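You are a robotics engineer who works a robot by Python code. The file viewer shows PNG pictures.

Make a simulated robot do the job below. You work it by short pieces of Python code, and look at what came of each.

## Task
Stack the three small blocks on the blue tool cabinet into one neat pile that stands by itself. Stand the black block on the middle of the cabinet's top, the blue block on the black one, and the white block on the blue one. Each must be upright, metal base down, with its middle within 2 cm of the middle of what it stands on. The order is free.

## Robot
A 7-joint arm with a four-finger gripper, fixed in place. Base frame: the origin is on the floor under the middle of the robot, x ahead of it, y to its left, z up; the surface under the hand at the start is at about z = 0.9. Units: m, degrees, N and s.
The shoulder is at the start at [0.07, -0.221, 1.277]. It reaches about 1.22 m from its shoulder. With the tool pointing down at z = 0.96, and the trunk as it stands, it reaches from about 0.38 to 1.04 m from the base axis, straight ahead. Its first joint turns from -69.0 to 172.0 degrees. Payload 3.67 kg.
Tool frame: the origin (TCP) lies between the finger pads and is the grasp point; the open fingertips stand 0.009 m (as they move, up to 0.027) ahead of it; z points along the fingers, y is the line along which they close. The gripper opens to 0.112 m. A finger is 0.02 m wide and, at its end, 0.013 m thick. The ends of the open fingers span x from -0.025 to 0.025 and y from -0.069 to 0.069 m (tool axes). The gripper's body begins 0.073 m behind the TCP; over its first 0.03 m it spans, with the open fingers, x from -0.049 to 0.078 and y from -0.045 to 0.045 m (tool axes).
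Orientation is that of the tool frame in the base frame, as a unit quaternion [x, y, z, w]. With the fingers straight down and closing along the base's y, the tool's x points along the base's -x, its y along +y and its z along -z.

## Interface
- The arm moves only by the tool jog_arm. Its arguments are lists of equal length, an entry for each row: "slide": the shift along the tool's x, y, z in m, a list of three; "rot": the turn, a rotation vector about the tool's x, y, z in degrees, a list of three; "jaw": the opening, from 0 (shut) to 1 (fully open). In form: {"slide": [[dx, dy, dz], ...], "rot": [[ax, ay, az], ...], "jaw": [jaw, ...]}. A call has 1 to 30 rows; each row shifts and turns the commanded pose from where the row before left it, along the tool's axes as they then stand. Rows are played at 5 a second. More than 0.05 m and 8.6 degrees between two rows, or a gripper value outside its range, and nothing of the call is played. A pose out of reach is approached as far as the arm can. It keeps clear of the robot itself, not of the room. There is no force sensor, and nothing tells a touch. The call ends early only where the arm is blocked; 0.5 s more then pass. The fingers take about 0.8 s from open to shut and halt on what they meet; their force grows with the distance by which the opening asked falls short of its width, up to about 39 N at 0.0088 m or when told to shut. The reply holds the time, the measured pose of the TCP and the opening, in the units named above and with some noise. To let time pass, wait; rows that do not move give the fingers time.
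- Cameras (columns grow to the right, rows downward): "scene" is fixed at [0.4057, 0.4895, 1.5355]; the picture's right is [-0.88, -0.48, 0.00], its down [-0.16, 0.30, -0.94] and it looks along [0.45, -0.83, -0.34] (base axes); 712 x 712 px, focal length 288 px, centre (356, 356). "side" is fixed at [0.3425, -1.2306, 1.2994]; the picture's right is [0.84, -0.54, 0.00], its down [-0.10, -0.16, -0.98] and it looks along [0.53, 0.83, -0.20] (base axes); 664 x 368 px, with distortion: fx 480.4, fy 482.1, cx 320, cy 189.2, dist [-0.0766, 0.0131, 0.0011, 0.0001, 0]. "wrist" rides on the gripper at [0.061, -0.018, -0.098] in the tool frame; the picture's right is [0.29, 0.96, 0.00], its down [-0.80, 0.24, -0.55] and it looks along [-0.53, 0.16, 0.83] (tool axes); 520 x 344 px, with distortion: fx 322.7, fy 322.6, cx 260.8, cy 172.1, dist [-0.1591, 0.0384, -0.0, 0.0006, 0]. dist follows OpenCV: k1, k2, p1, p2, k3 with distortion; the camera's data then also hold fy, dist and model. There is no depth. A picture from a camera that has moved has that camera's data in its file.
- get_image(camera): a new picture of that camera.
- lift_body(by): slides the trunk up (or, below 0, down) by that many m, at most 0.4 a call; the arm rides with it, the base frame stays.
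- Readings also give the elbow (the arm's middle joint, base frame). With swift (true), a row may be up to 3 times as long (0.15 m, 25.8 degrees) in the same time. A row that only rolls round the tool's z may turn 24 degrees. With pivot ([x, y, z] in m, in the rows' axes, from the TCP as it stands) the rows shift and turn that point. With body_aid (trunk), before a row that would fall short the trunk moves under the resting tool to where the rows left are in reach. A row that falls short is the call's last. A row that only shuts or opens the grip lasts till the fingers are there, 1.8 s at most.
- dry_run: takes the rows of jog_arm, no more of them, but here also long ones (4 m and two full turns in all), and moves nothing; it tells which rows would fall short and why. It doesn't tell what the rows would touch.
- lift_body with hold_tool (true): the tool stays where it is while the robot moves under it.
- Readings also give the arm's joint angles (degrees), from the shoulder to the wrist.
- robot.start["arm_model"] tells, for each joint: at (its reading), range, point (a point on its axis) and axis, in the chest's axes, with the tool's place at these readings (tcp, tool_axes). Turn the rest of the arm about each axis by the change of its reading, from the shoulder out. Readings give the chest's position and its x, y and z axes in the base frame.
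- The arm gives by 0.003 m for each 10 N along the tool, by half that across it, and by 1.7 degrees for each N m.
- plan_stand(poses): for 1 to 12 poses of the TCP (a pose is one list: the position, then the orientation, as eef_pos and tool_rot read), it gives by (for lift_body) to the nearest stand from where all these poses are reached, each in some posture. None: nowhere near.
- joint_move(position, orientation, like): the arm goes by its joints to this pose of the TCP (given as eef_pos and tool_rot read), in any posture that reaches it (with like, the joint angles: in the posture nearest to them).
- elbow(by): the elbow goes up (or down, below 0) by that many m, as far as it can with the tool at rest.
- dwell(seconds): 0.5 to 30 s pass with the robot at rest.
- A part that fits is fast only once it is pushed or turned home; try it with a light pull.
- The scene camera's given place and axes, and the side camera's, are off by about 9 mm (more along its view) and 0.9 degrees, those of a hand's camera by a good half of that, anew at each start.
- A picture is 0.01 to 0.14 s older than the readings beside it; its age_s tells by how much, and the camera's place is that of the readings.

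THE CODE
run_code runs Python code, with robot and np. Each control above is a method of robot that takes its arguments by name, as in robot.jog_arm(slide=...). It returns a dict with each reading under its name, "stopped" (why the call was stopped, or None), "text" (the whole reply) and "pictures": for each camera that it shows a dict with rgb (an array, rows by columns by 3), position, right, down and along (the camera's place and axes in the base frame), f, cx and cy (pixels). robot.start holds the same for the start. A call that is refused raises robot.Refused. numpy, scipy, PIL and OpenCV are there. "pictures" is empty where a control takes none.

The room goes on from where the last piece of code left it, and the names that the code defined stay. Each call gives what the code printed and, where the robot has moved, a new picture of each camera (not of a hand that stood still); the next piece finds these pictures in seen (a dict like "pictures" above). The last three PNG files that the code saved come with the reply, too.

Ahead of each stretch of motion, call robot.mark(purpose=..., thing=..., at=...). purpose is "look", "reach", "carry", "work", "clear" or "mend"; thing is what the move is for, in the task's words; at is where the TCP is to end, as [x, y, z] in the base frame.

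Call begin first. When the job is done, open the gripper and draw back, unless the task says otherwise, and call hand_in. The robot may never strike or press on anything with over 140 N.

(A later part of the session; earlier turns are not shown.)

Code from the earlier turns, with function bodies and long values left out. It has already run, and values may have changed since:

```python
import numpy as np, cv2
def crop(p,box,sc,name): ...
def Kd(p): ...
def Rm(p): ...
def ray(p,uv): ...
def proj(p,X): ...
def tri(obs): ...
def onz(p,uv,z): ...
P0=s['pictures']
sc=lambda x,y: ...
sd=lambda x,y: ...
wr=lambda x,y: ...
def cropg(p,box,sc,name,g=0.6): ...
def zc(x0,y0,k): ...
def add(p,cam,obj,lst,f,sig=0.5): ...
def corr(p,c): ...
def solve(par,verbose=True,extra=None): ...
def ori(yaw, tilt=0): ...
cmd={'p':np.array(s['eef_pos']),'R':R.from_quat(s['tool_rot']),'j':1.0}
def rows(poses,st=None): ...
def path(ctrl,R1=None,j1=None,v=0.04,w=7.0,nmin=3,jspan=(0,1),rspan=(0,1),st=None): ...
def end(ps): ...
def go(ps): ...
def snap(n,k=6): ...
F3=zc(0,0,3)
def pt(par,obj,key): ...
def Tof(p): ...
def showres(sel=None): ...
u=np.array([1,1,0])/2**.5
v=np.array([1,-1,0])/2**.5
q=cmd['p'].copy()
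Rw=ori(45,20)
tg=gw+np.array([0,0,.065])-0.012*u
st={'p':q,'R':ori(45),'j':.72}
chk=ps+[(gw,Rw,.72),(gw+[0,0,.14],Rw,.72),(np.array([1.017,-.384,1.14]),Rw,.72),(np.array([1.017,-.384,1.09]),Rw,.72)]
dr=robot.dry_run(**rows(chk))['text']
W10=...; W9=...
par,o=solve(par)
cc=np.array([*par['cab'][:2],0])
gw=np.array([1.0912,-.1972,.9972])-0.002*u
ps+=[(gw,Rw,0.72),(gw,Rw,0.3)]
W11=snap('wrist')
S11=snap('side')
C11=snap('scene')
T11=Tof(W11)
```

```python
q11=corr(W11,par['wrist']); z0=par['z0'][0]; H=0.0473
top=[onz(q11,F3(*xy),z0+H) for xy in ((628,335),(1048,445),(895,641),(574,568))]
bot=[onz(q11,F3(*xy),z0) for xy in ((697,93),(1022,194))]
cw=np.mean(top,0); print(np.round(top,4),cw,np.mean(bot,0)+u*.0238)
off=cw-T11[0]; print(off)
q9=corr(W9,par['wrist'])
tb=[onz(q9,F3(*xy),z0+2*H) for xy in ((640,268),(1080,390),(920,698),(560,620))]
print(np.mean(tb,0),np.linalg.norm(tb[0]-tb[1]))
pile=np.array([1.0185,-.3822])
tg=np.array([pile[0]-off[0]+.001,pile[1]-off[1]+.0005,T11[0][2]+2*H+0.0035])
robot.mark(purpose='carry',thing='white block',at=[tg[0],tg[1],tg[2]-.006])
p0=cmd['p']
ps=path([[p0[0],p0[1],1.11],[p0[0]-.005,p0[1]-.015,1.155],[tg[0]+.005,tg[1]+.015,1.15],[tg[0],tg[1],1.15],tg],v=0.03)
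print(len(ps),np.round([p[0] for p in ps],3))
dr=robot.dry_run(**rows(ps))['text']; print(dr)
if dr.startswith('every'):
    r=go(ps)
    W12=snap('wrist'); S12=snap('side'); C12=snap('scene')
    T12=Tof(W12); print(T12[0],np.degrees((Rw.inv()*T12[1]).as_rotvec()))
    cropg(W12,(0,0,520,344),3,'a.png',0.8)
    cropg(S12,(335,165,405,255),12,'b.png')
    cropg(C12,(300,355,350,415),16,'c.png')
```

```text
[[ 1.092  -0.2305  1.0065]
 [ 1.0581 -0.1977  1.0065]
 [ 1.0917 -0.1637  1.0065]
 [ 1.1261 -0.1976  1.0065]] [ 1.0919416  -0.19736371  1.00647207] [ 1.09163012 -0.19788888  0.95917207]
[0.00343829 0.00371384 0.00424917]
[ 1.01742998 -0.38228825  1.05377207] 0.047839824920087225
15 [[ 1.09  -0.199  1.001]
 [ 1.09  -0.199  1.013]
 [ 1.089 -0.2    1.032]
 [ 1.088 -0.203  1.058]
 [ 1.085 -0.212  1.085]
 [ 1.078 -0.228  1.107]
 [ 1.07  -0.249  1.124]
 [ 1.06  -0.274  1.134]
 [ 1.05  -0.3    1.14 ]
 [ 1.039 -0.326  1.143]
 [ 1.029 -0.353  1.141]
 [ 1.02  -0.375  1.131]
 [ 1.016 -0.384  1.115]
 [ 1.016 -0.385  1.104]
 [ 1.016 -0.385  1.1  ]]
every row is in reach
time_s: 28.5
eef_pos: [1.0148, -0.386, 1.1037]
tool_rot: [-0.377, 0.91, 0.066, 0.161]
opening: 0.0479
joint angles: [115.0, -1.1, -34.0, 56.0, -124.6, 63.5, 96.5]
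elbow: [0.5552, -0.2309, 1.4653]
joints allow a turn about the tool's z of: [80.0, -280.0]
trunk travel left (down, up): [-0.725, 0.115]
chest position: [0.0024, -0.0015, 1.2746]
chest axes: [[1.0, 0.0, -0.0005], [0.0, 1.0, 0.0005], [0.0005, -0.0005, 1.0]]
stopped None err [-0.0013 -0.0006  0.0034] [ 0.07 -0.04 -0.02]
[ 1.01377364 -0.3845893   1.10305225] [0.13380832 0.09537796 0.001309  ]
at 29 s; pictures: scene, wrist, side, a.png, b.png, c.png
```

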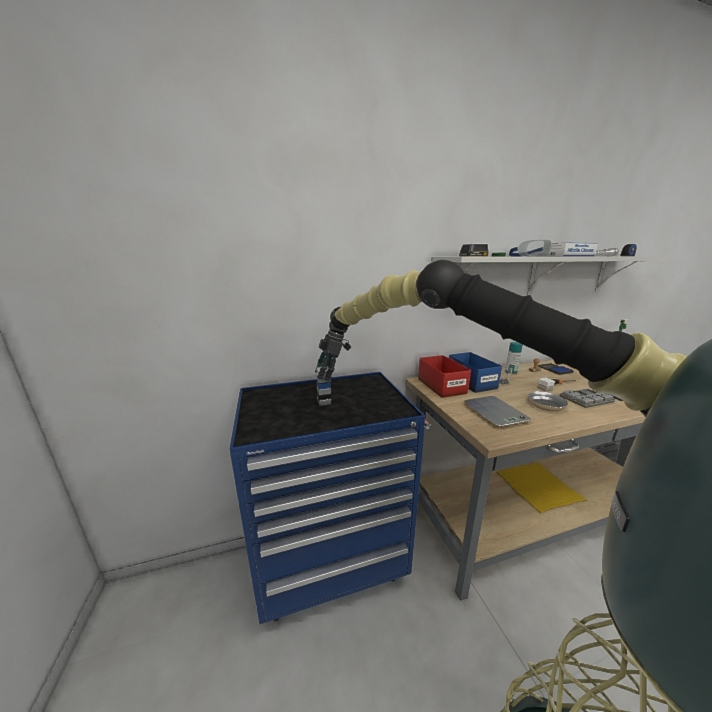

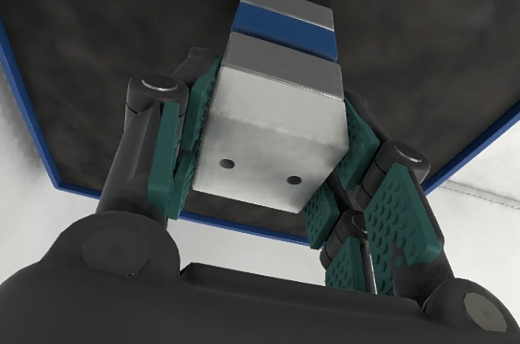

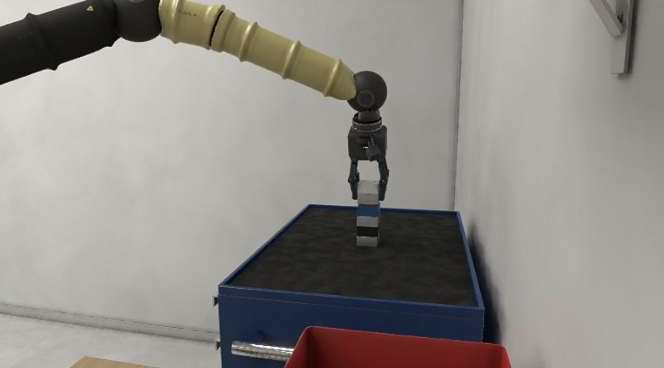

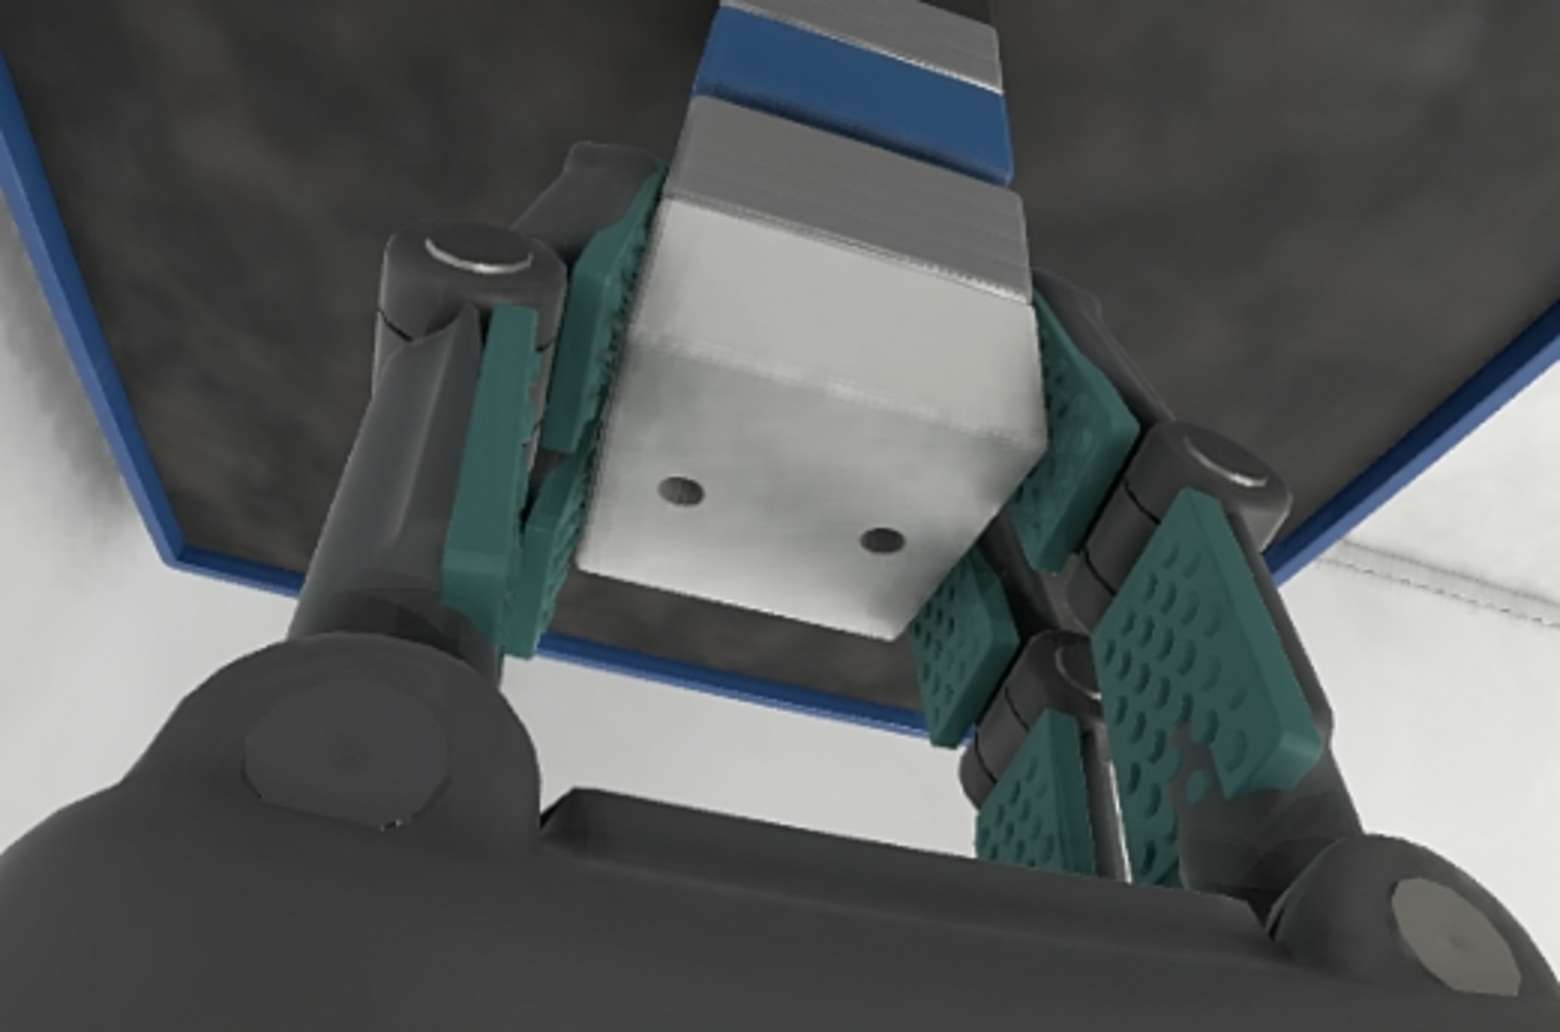

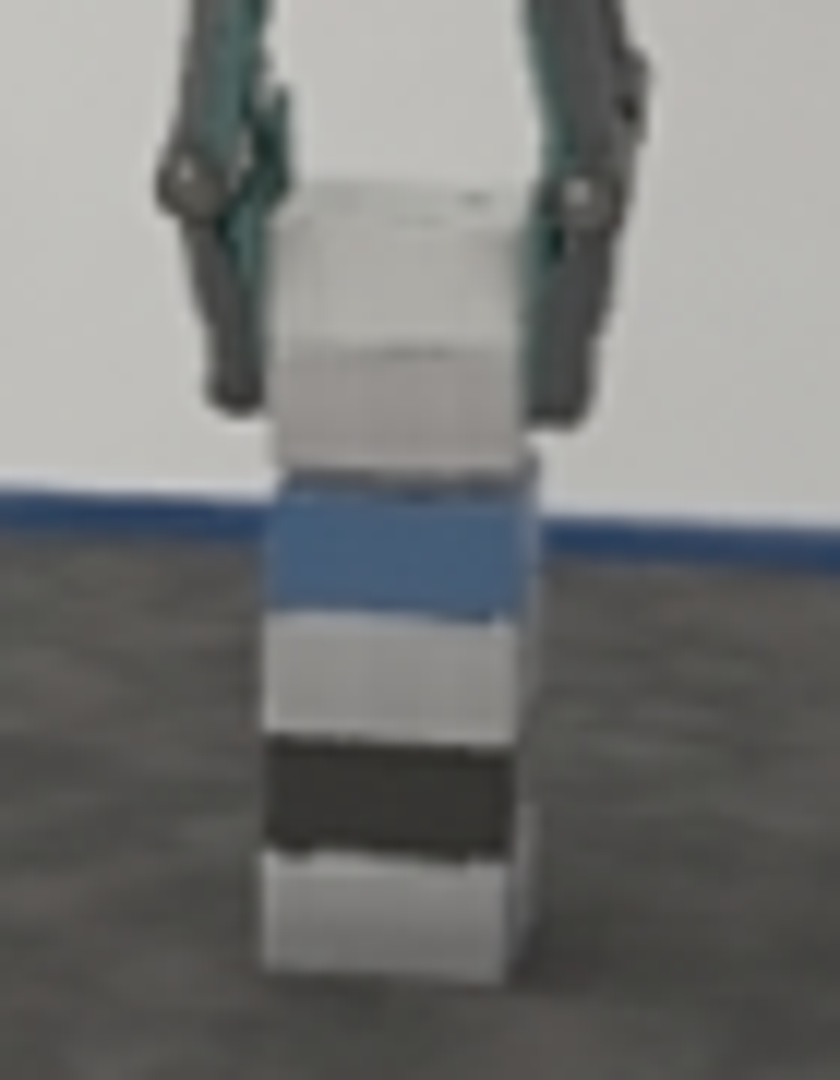

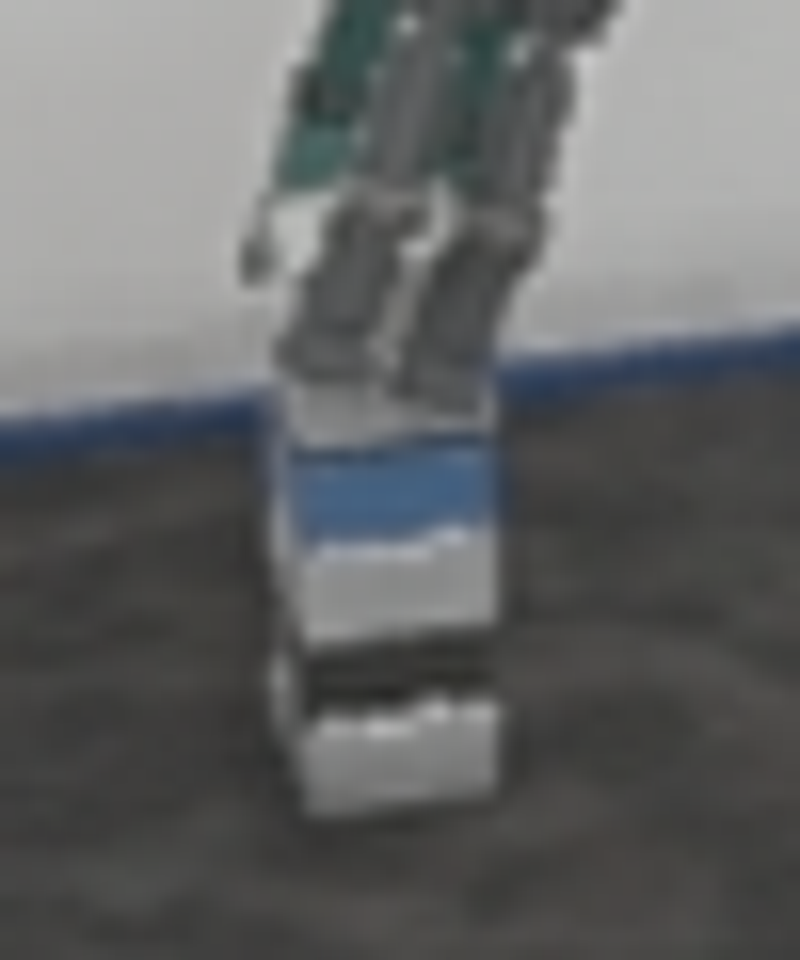

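```python
d=0.0005*v
q=cmd['p']+d+[0,0,-.0066]
robot.mark(purpose='carry',thing='white block',at=list(q))
r=go([(cmd['p']+d+[0,0,-.0042],Rw,0.3),(q,Rw,0.3)])
W13=snap('wrist'); S13=snap('side')
print(Tof(W13)[0])
cropg(W13,(180,0,380,130),7,'a.png',0.8)
cropg(S13,(335,165,405,255),12,'b.png')
```

```text
time_s: 29.1
eef_pos: [1.0157, -0.3871, 1.0978]
tool_rot: [-0.376, 0.91, 0.067, 0.16]
opening: 0.0479
joint angles: [114.8, -0.6, -33.0, 56.0, -125.3, 62.7, 96.6]
elbow: [0.5563, -0.2371, 1.4689]
joints allow a turn about the tool's z of: [80.0, -280.0]
trunk travel left (down, up): [-0.725, 0.115]
chest position: [0.0003, -0.0009, 1.2767]
chest axes: [[1.0, 0.0, -0.0004], [0.0, 1.0, 0.0004], [0.0004, -0.0004, 1.0]]
stopped None err [-0.0007 -0.0013  0.0041] [-0.06  0.02  0.11]
[ 1.01461542 -0.38552043  1.0981665 ]
at 29 s; pictures: scene, wrist, side, a.png, b.png
```

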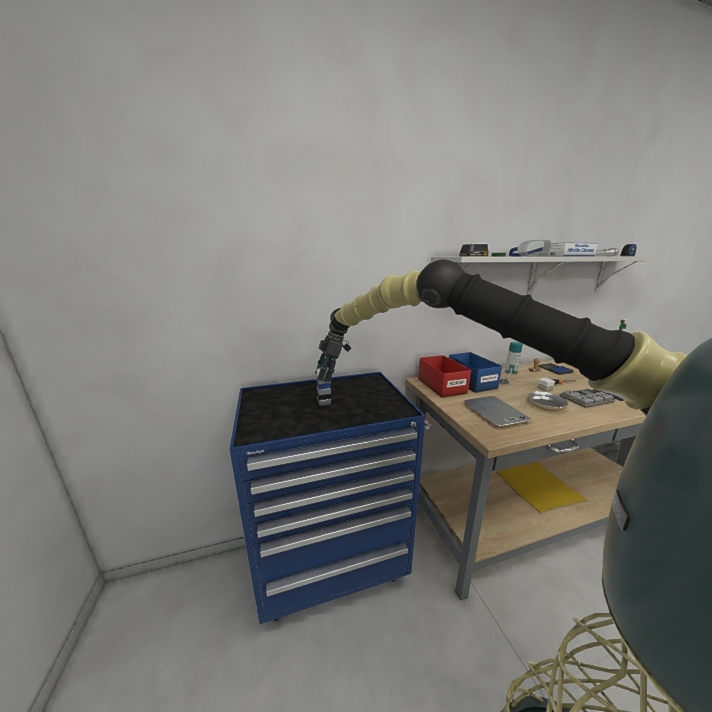

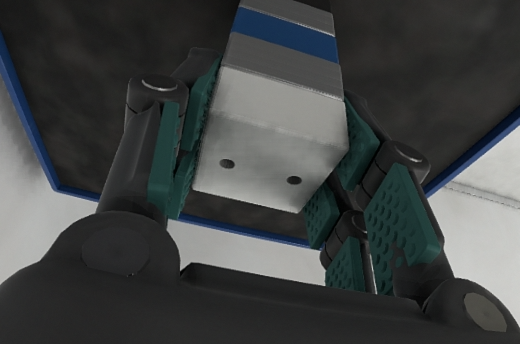

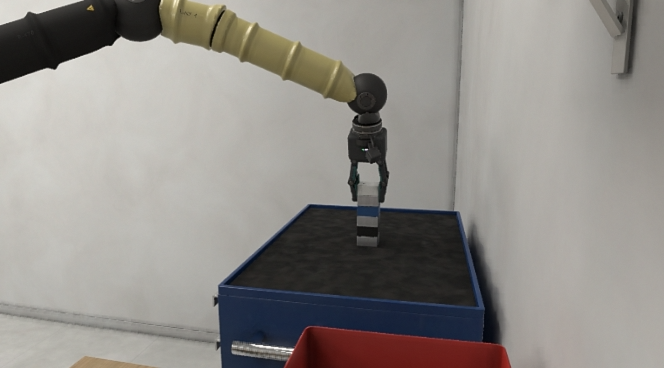

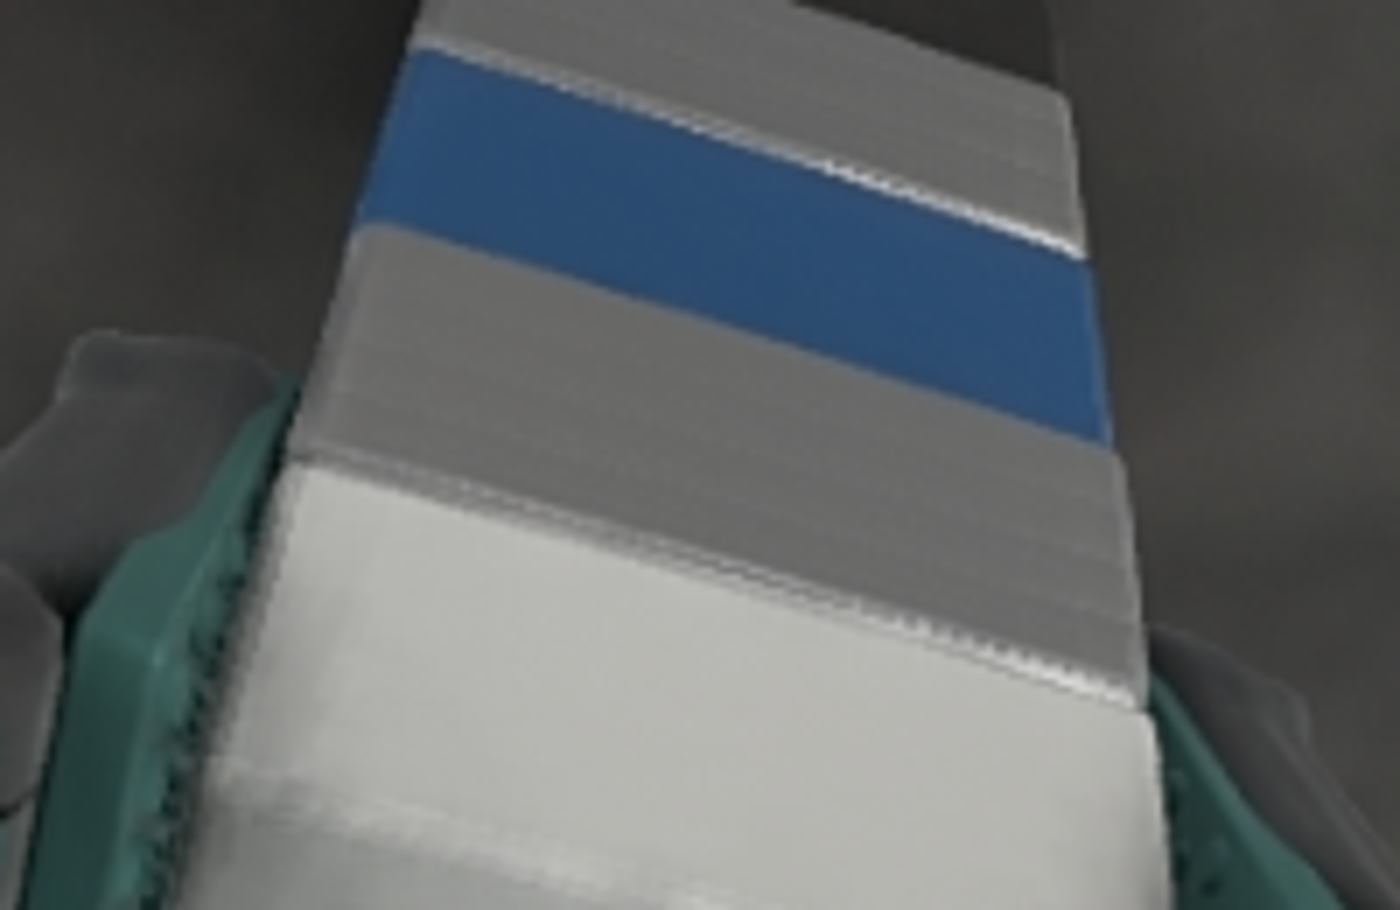

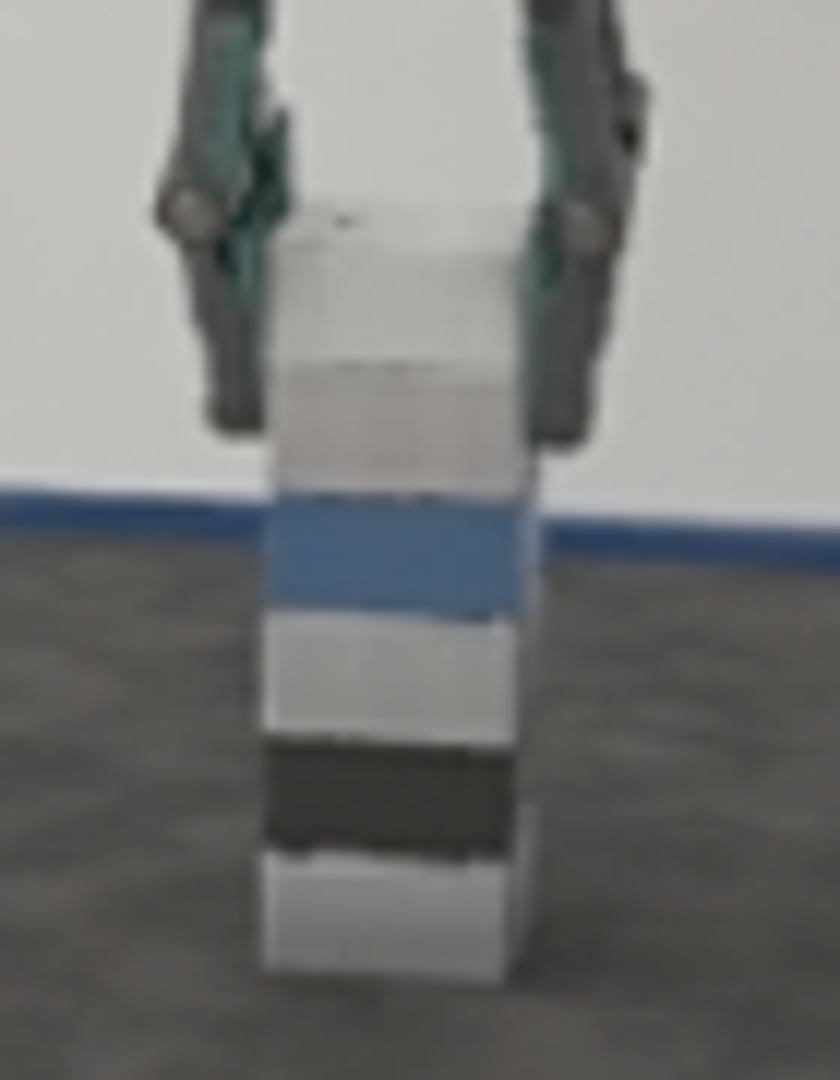

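```python
q=cmd['p'].copy()
tg=q+np.array([0,0,.15])-0.08*u
robot.mark(purpose='clear',thing='white block',at=list(tg))
st={'p':q,'R':Rw,'j':.75}
ps=[(q,Rw,.75)]+path([q+[0,0,.09]-0.015*u,tg],j1=1.0,v=0.035,st=st)
dr=robot.dry_run(**rows(ps))['text']; print(dr)
if dr.startswith('every'):
    r=go(ps)
    W14=snap('wrist'); S14=snap('side'); C14=snap('scene')
    cropg(W14,(0,0,520,344),3,'a.png',0.8)
    cropg(S14,(335,165,405,255),12,'b.png')
    cropg(C14,(300,355,350,415),16,'c.png')
```

```text
every row is in reach
time_s: 31.4
eef_pos: [0.9609, -0.4432, 1.2457]
tool_rot: [-0.376, 0.91, 0.066, 0.16]
opening: 0.1102
joint angles: [126.3, 0.7, -37.0, 61.3, -129.3, 70.6, 94.9]
elbow: [0.5069, -0.2508, 1.5612]
joints allow a turn about the tool's z of: [80.0, -280.0]
trunk travel left (down, up): [-0.725, 0.115]
chest position: [-0.0013, -0.0009, 1.2756]
chest axes: [[1.0, 0.0001, -0.0001], [-0.0001, 1.0, 0.0006], [0.0001, -0.0006, 1.0]]
stopped None err [ 0.0011 -0.0009  0.002 ] [0.05 0.06 0.09]
at 31 s; pictures: scene, wrist, side, a.png, b.png, c.png
```

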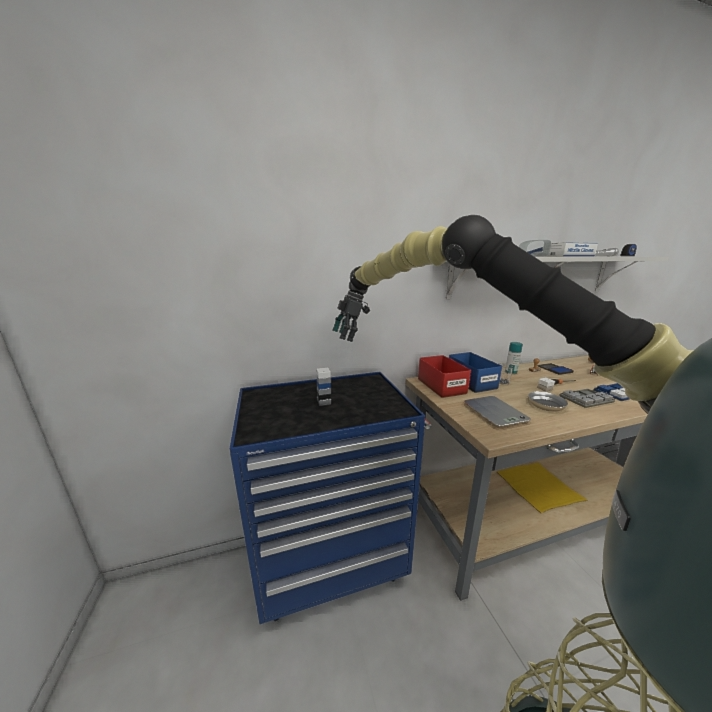

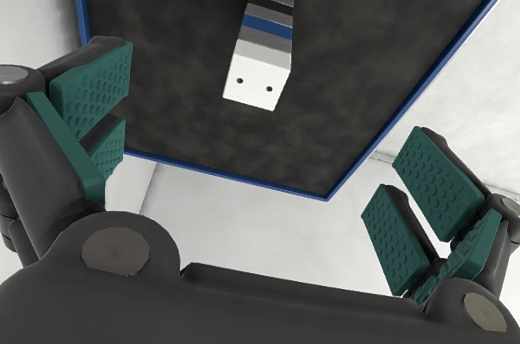

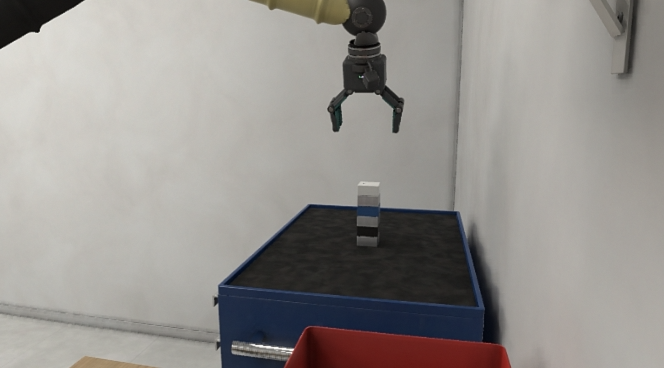

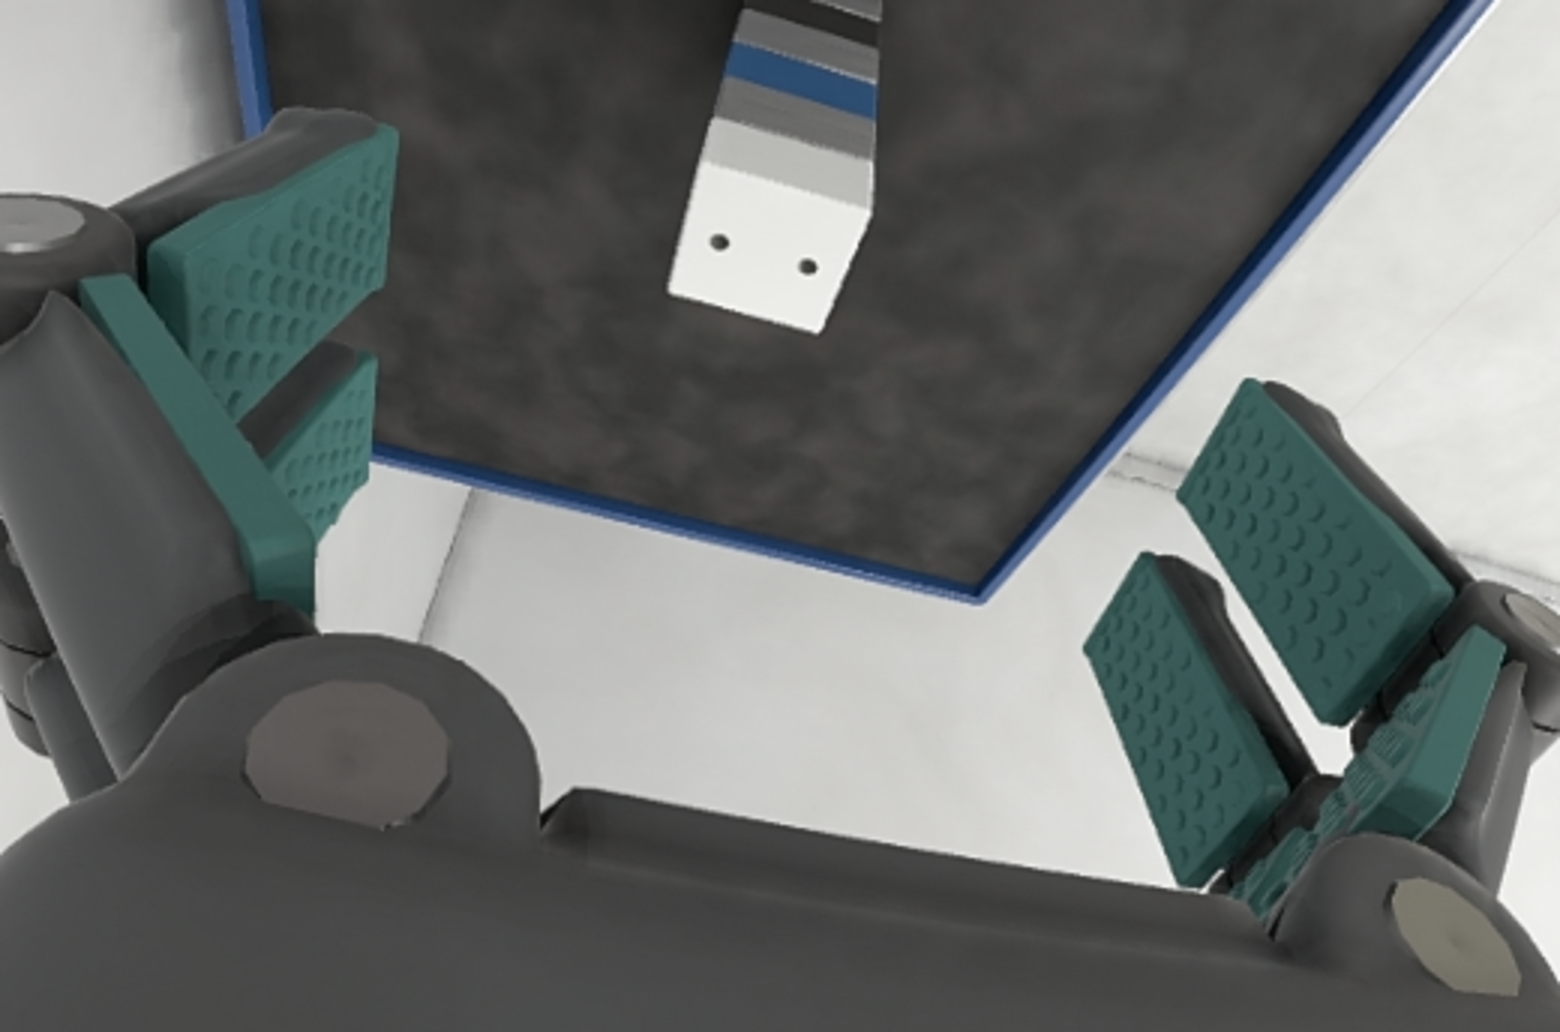

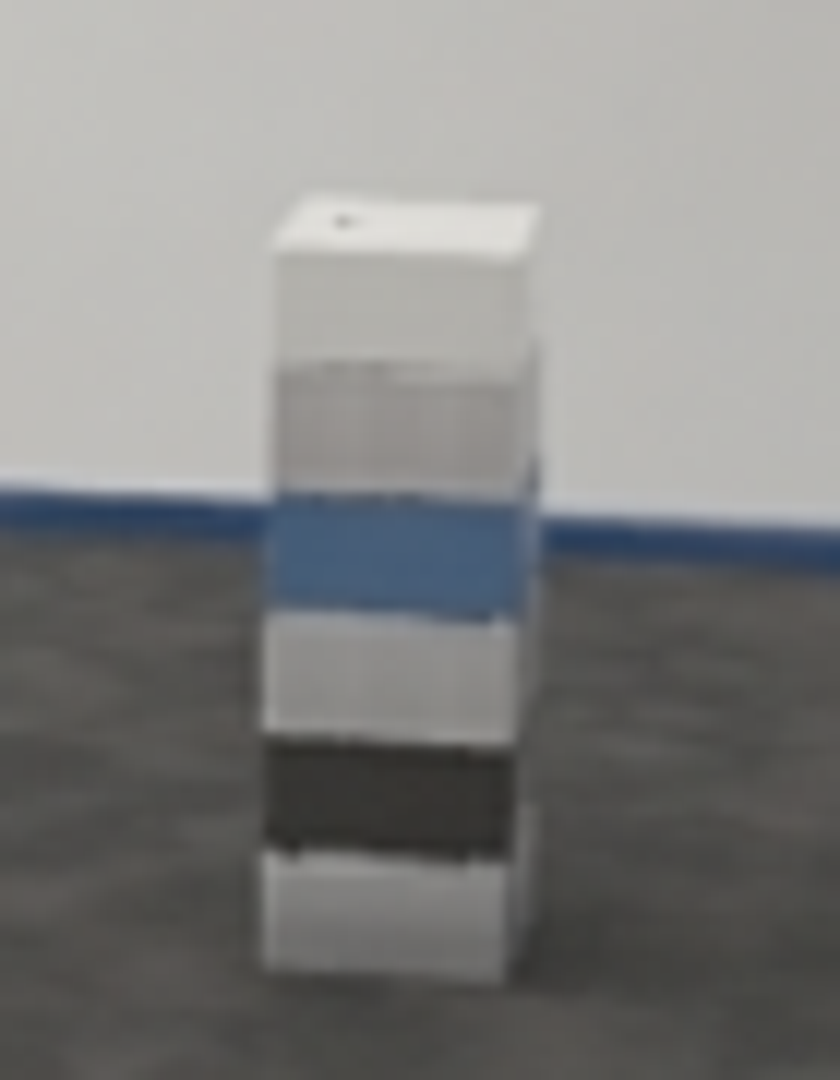

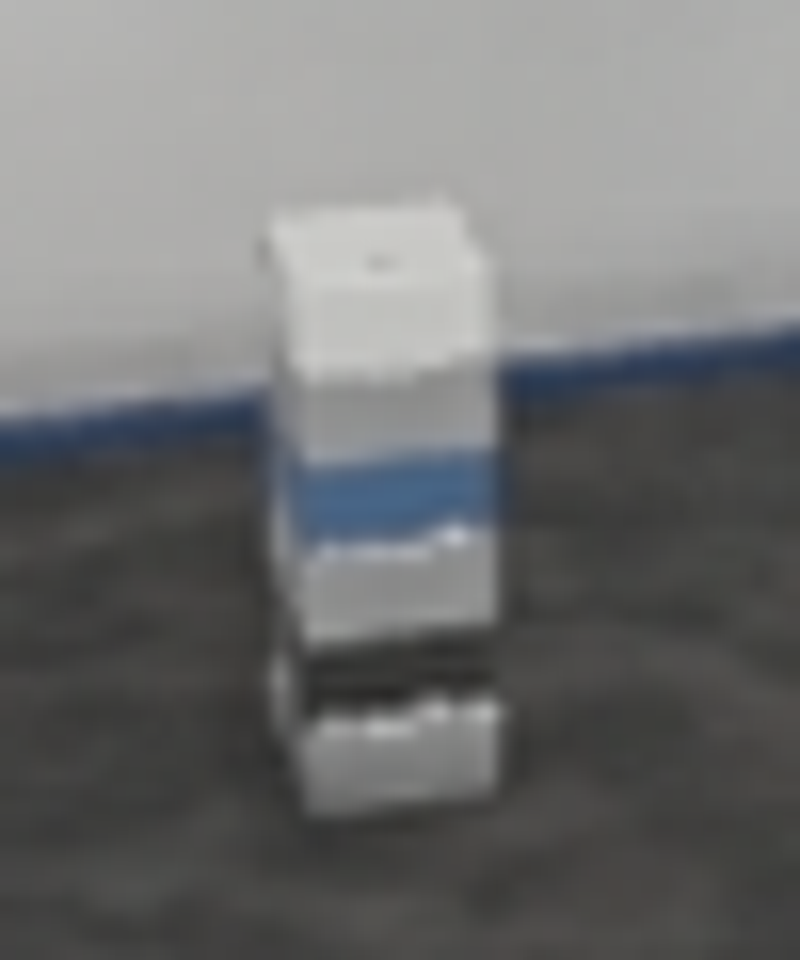

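```python
cc=np.array([*par['cab'][:2],0]); q14=corr(W14,par['wrist'])
tw=np.mean([onz(q14,F3(*xy),z0+3*.0475) for xy in ((700,162),(873,210),(820,334),(667,291))],0)
print('white top vs cabinet middle',np.round((tw-cc)[:2],4))
print('black vs cabinet middle',np.round(par['black2'][:2]-cc[:2],4))
X=onz(q14,F3(984,605),par['cab'][5]); print('far front corner',round((X-cc)@u,4),round((X-cc)@v,4),par['cab'][3:5]/2)
X=onz(corr(P0['wrist'],par['wrist']),wr(838,120),par['cab'][5]); print('near front corner',round((X-cc)@u,4),round((X-cc)@v,4))
```

```text
white top vs cabinet middle [-0.0017  0.0003]
black vs cabinet middle [-0.001   0.0005]
far front corner 0.3378 -0.232 [0.33901978 0.22829563]
near front corner -0.3401 -0.2286
at 31 s; pictures: none, as the robot has not moved
```

Request:
hand_in()

```text
Handed in.
```

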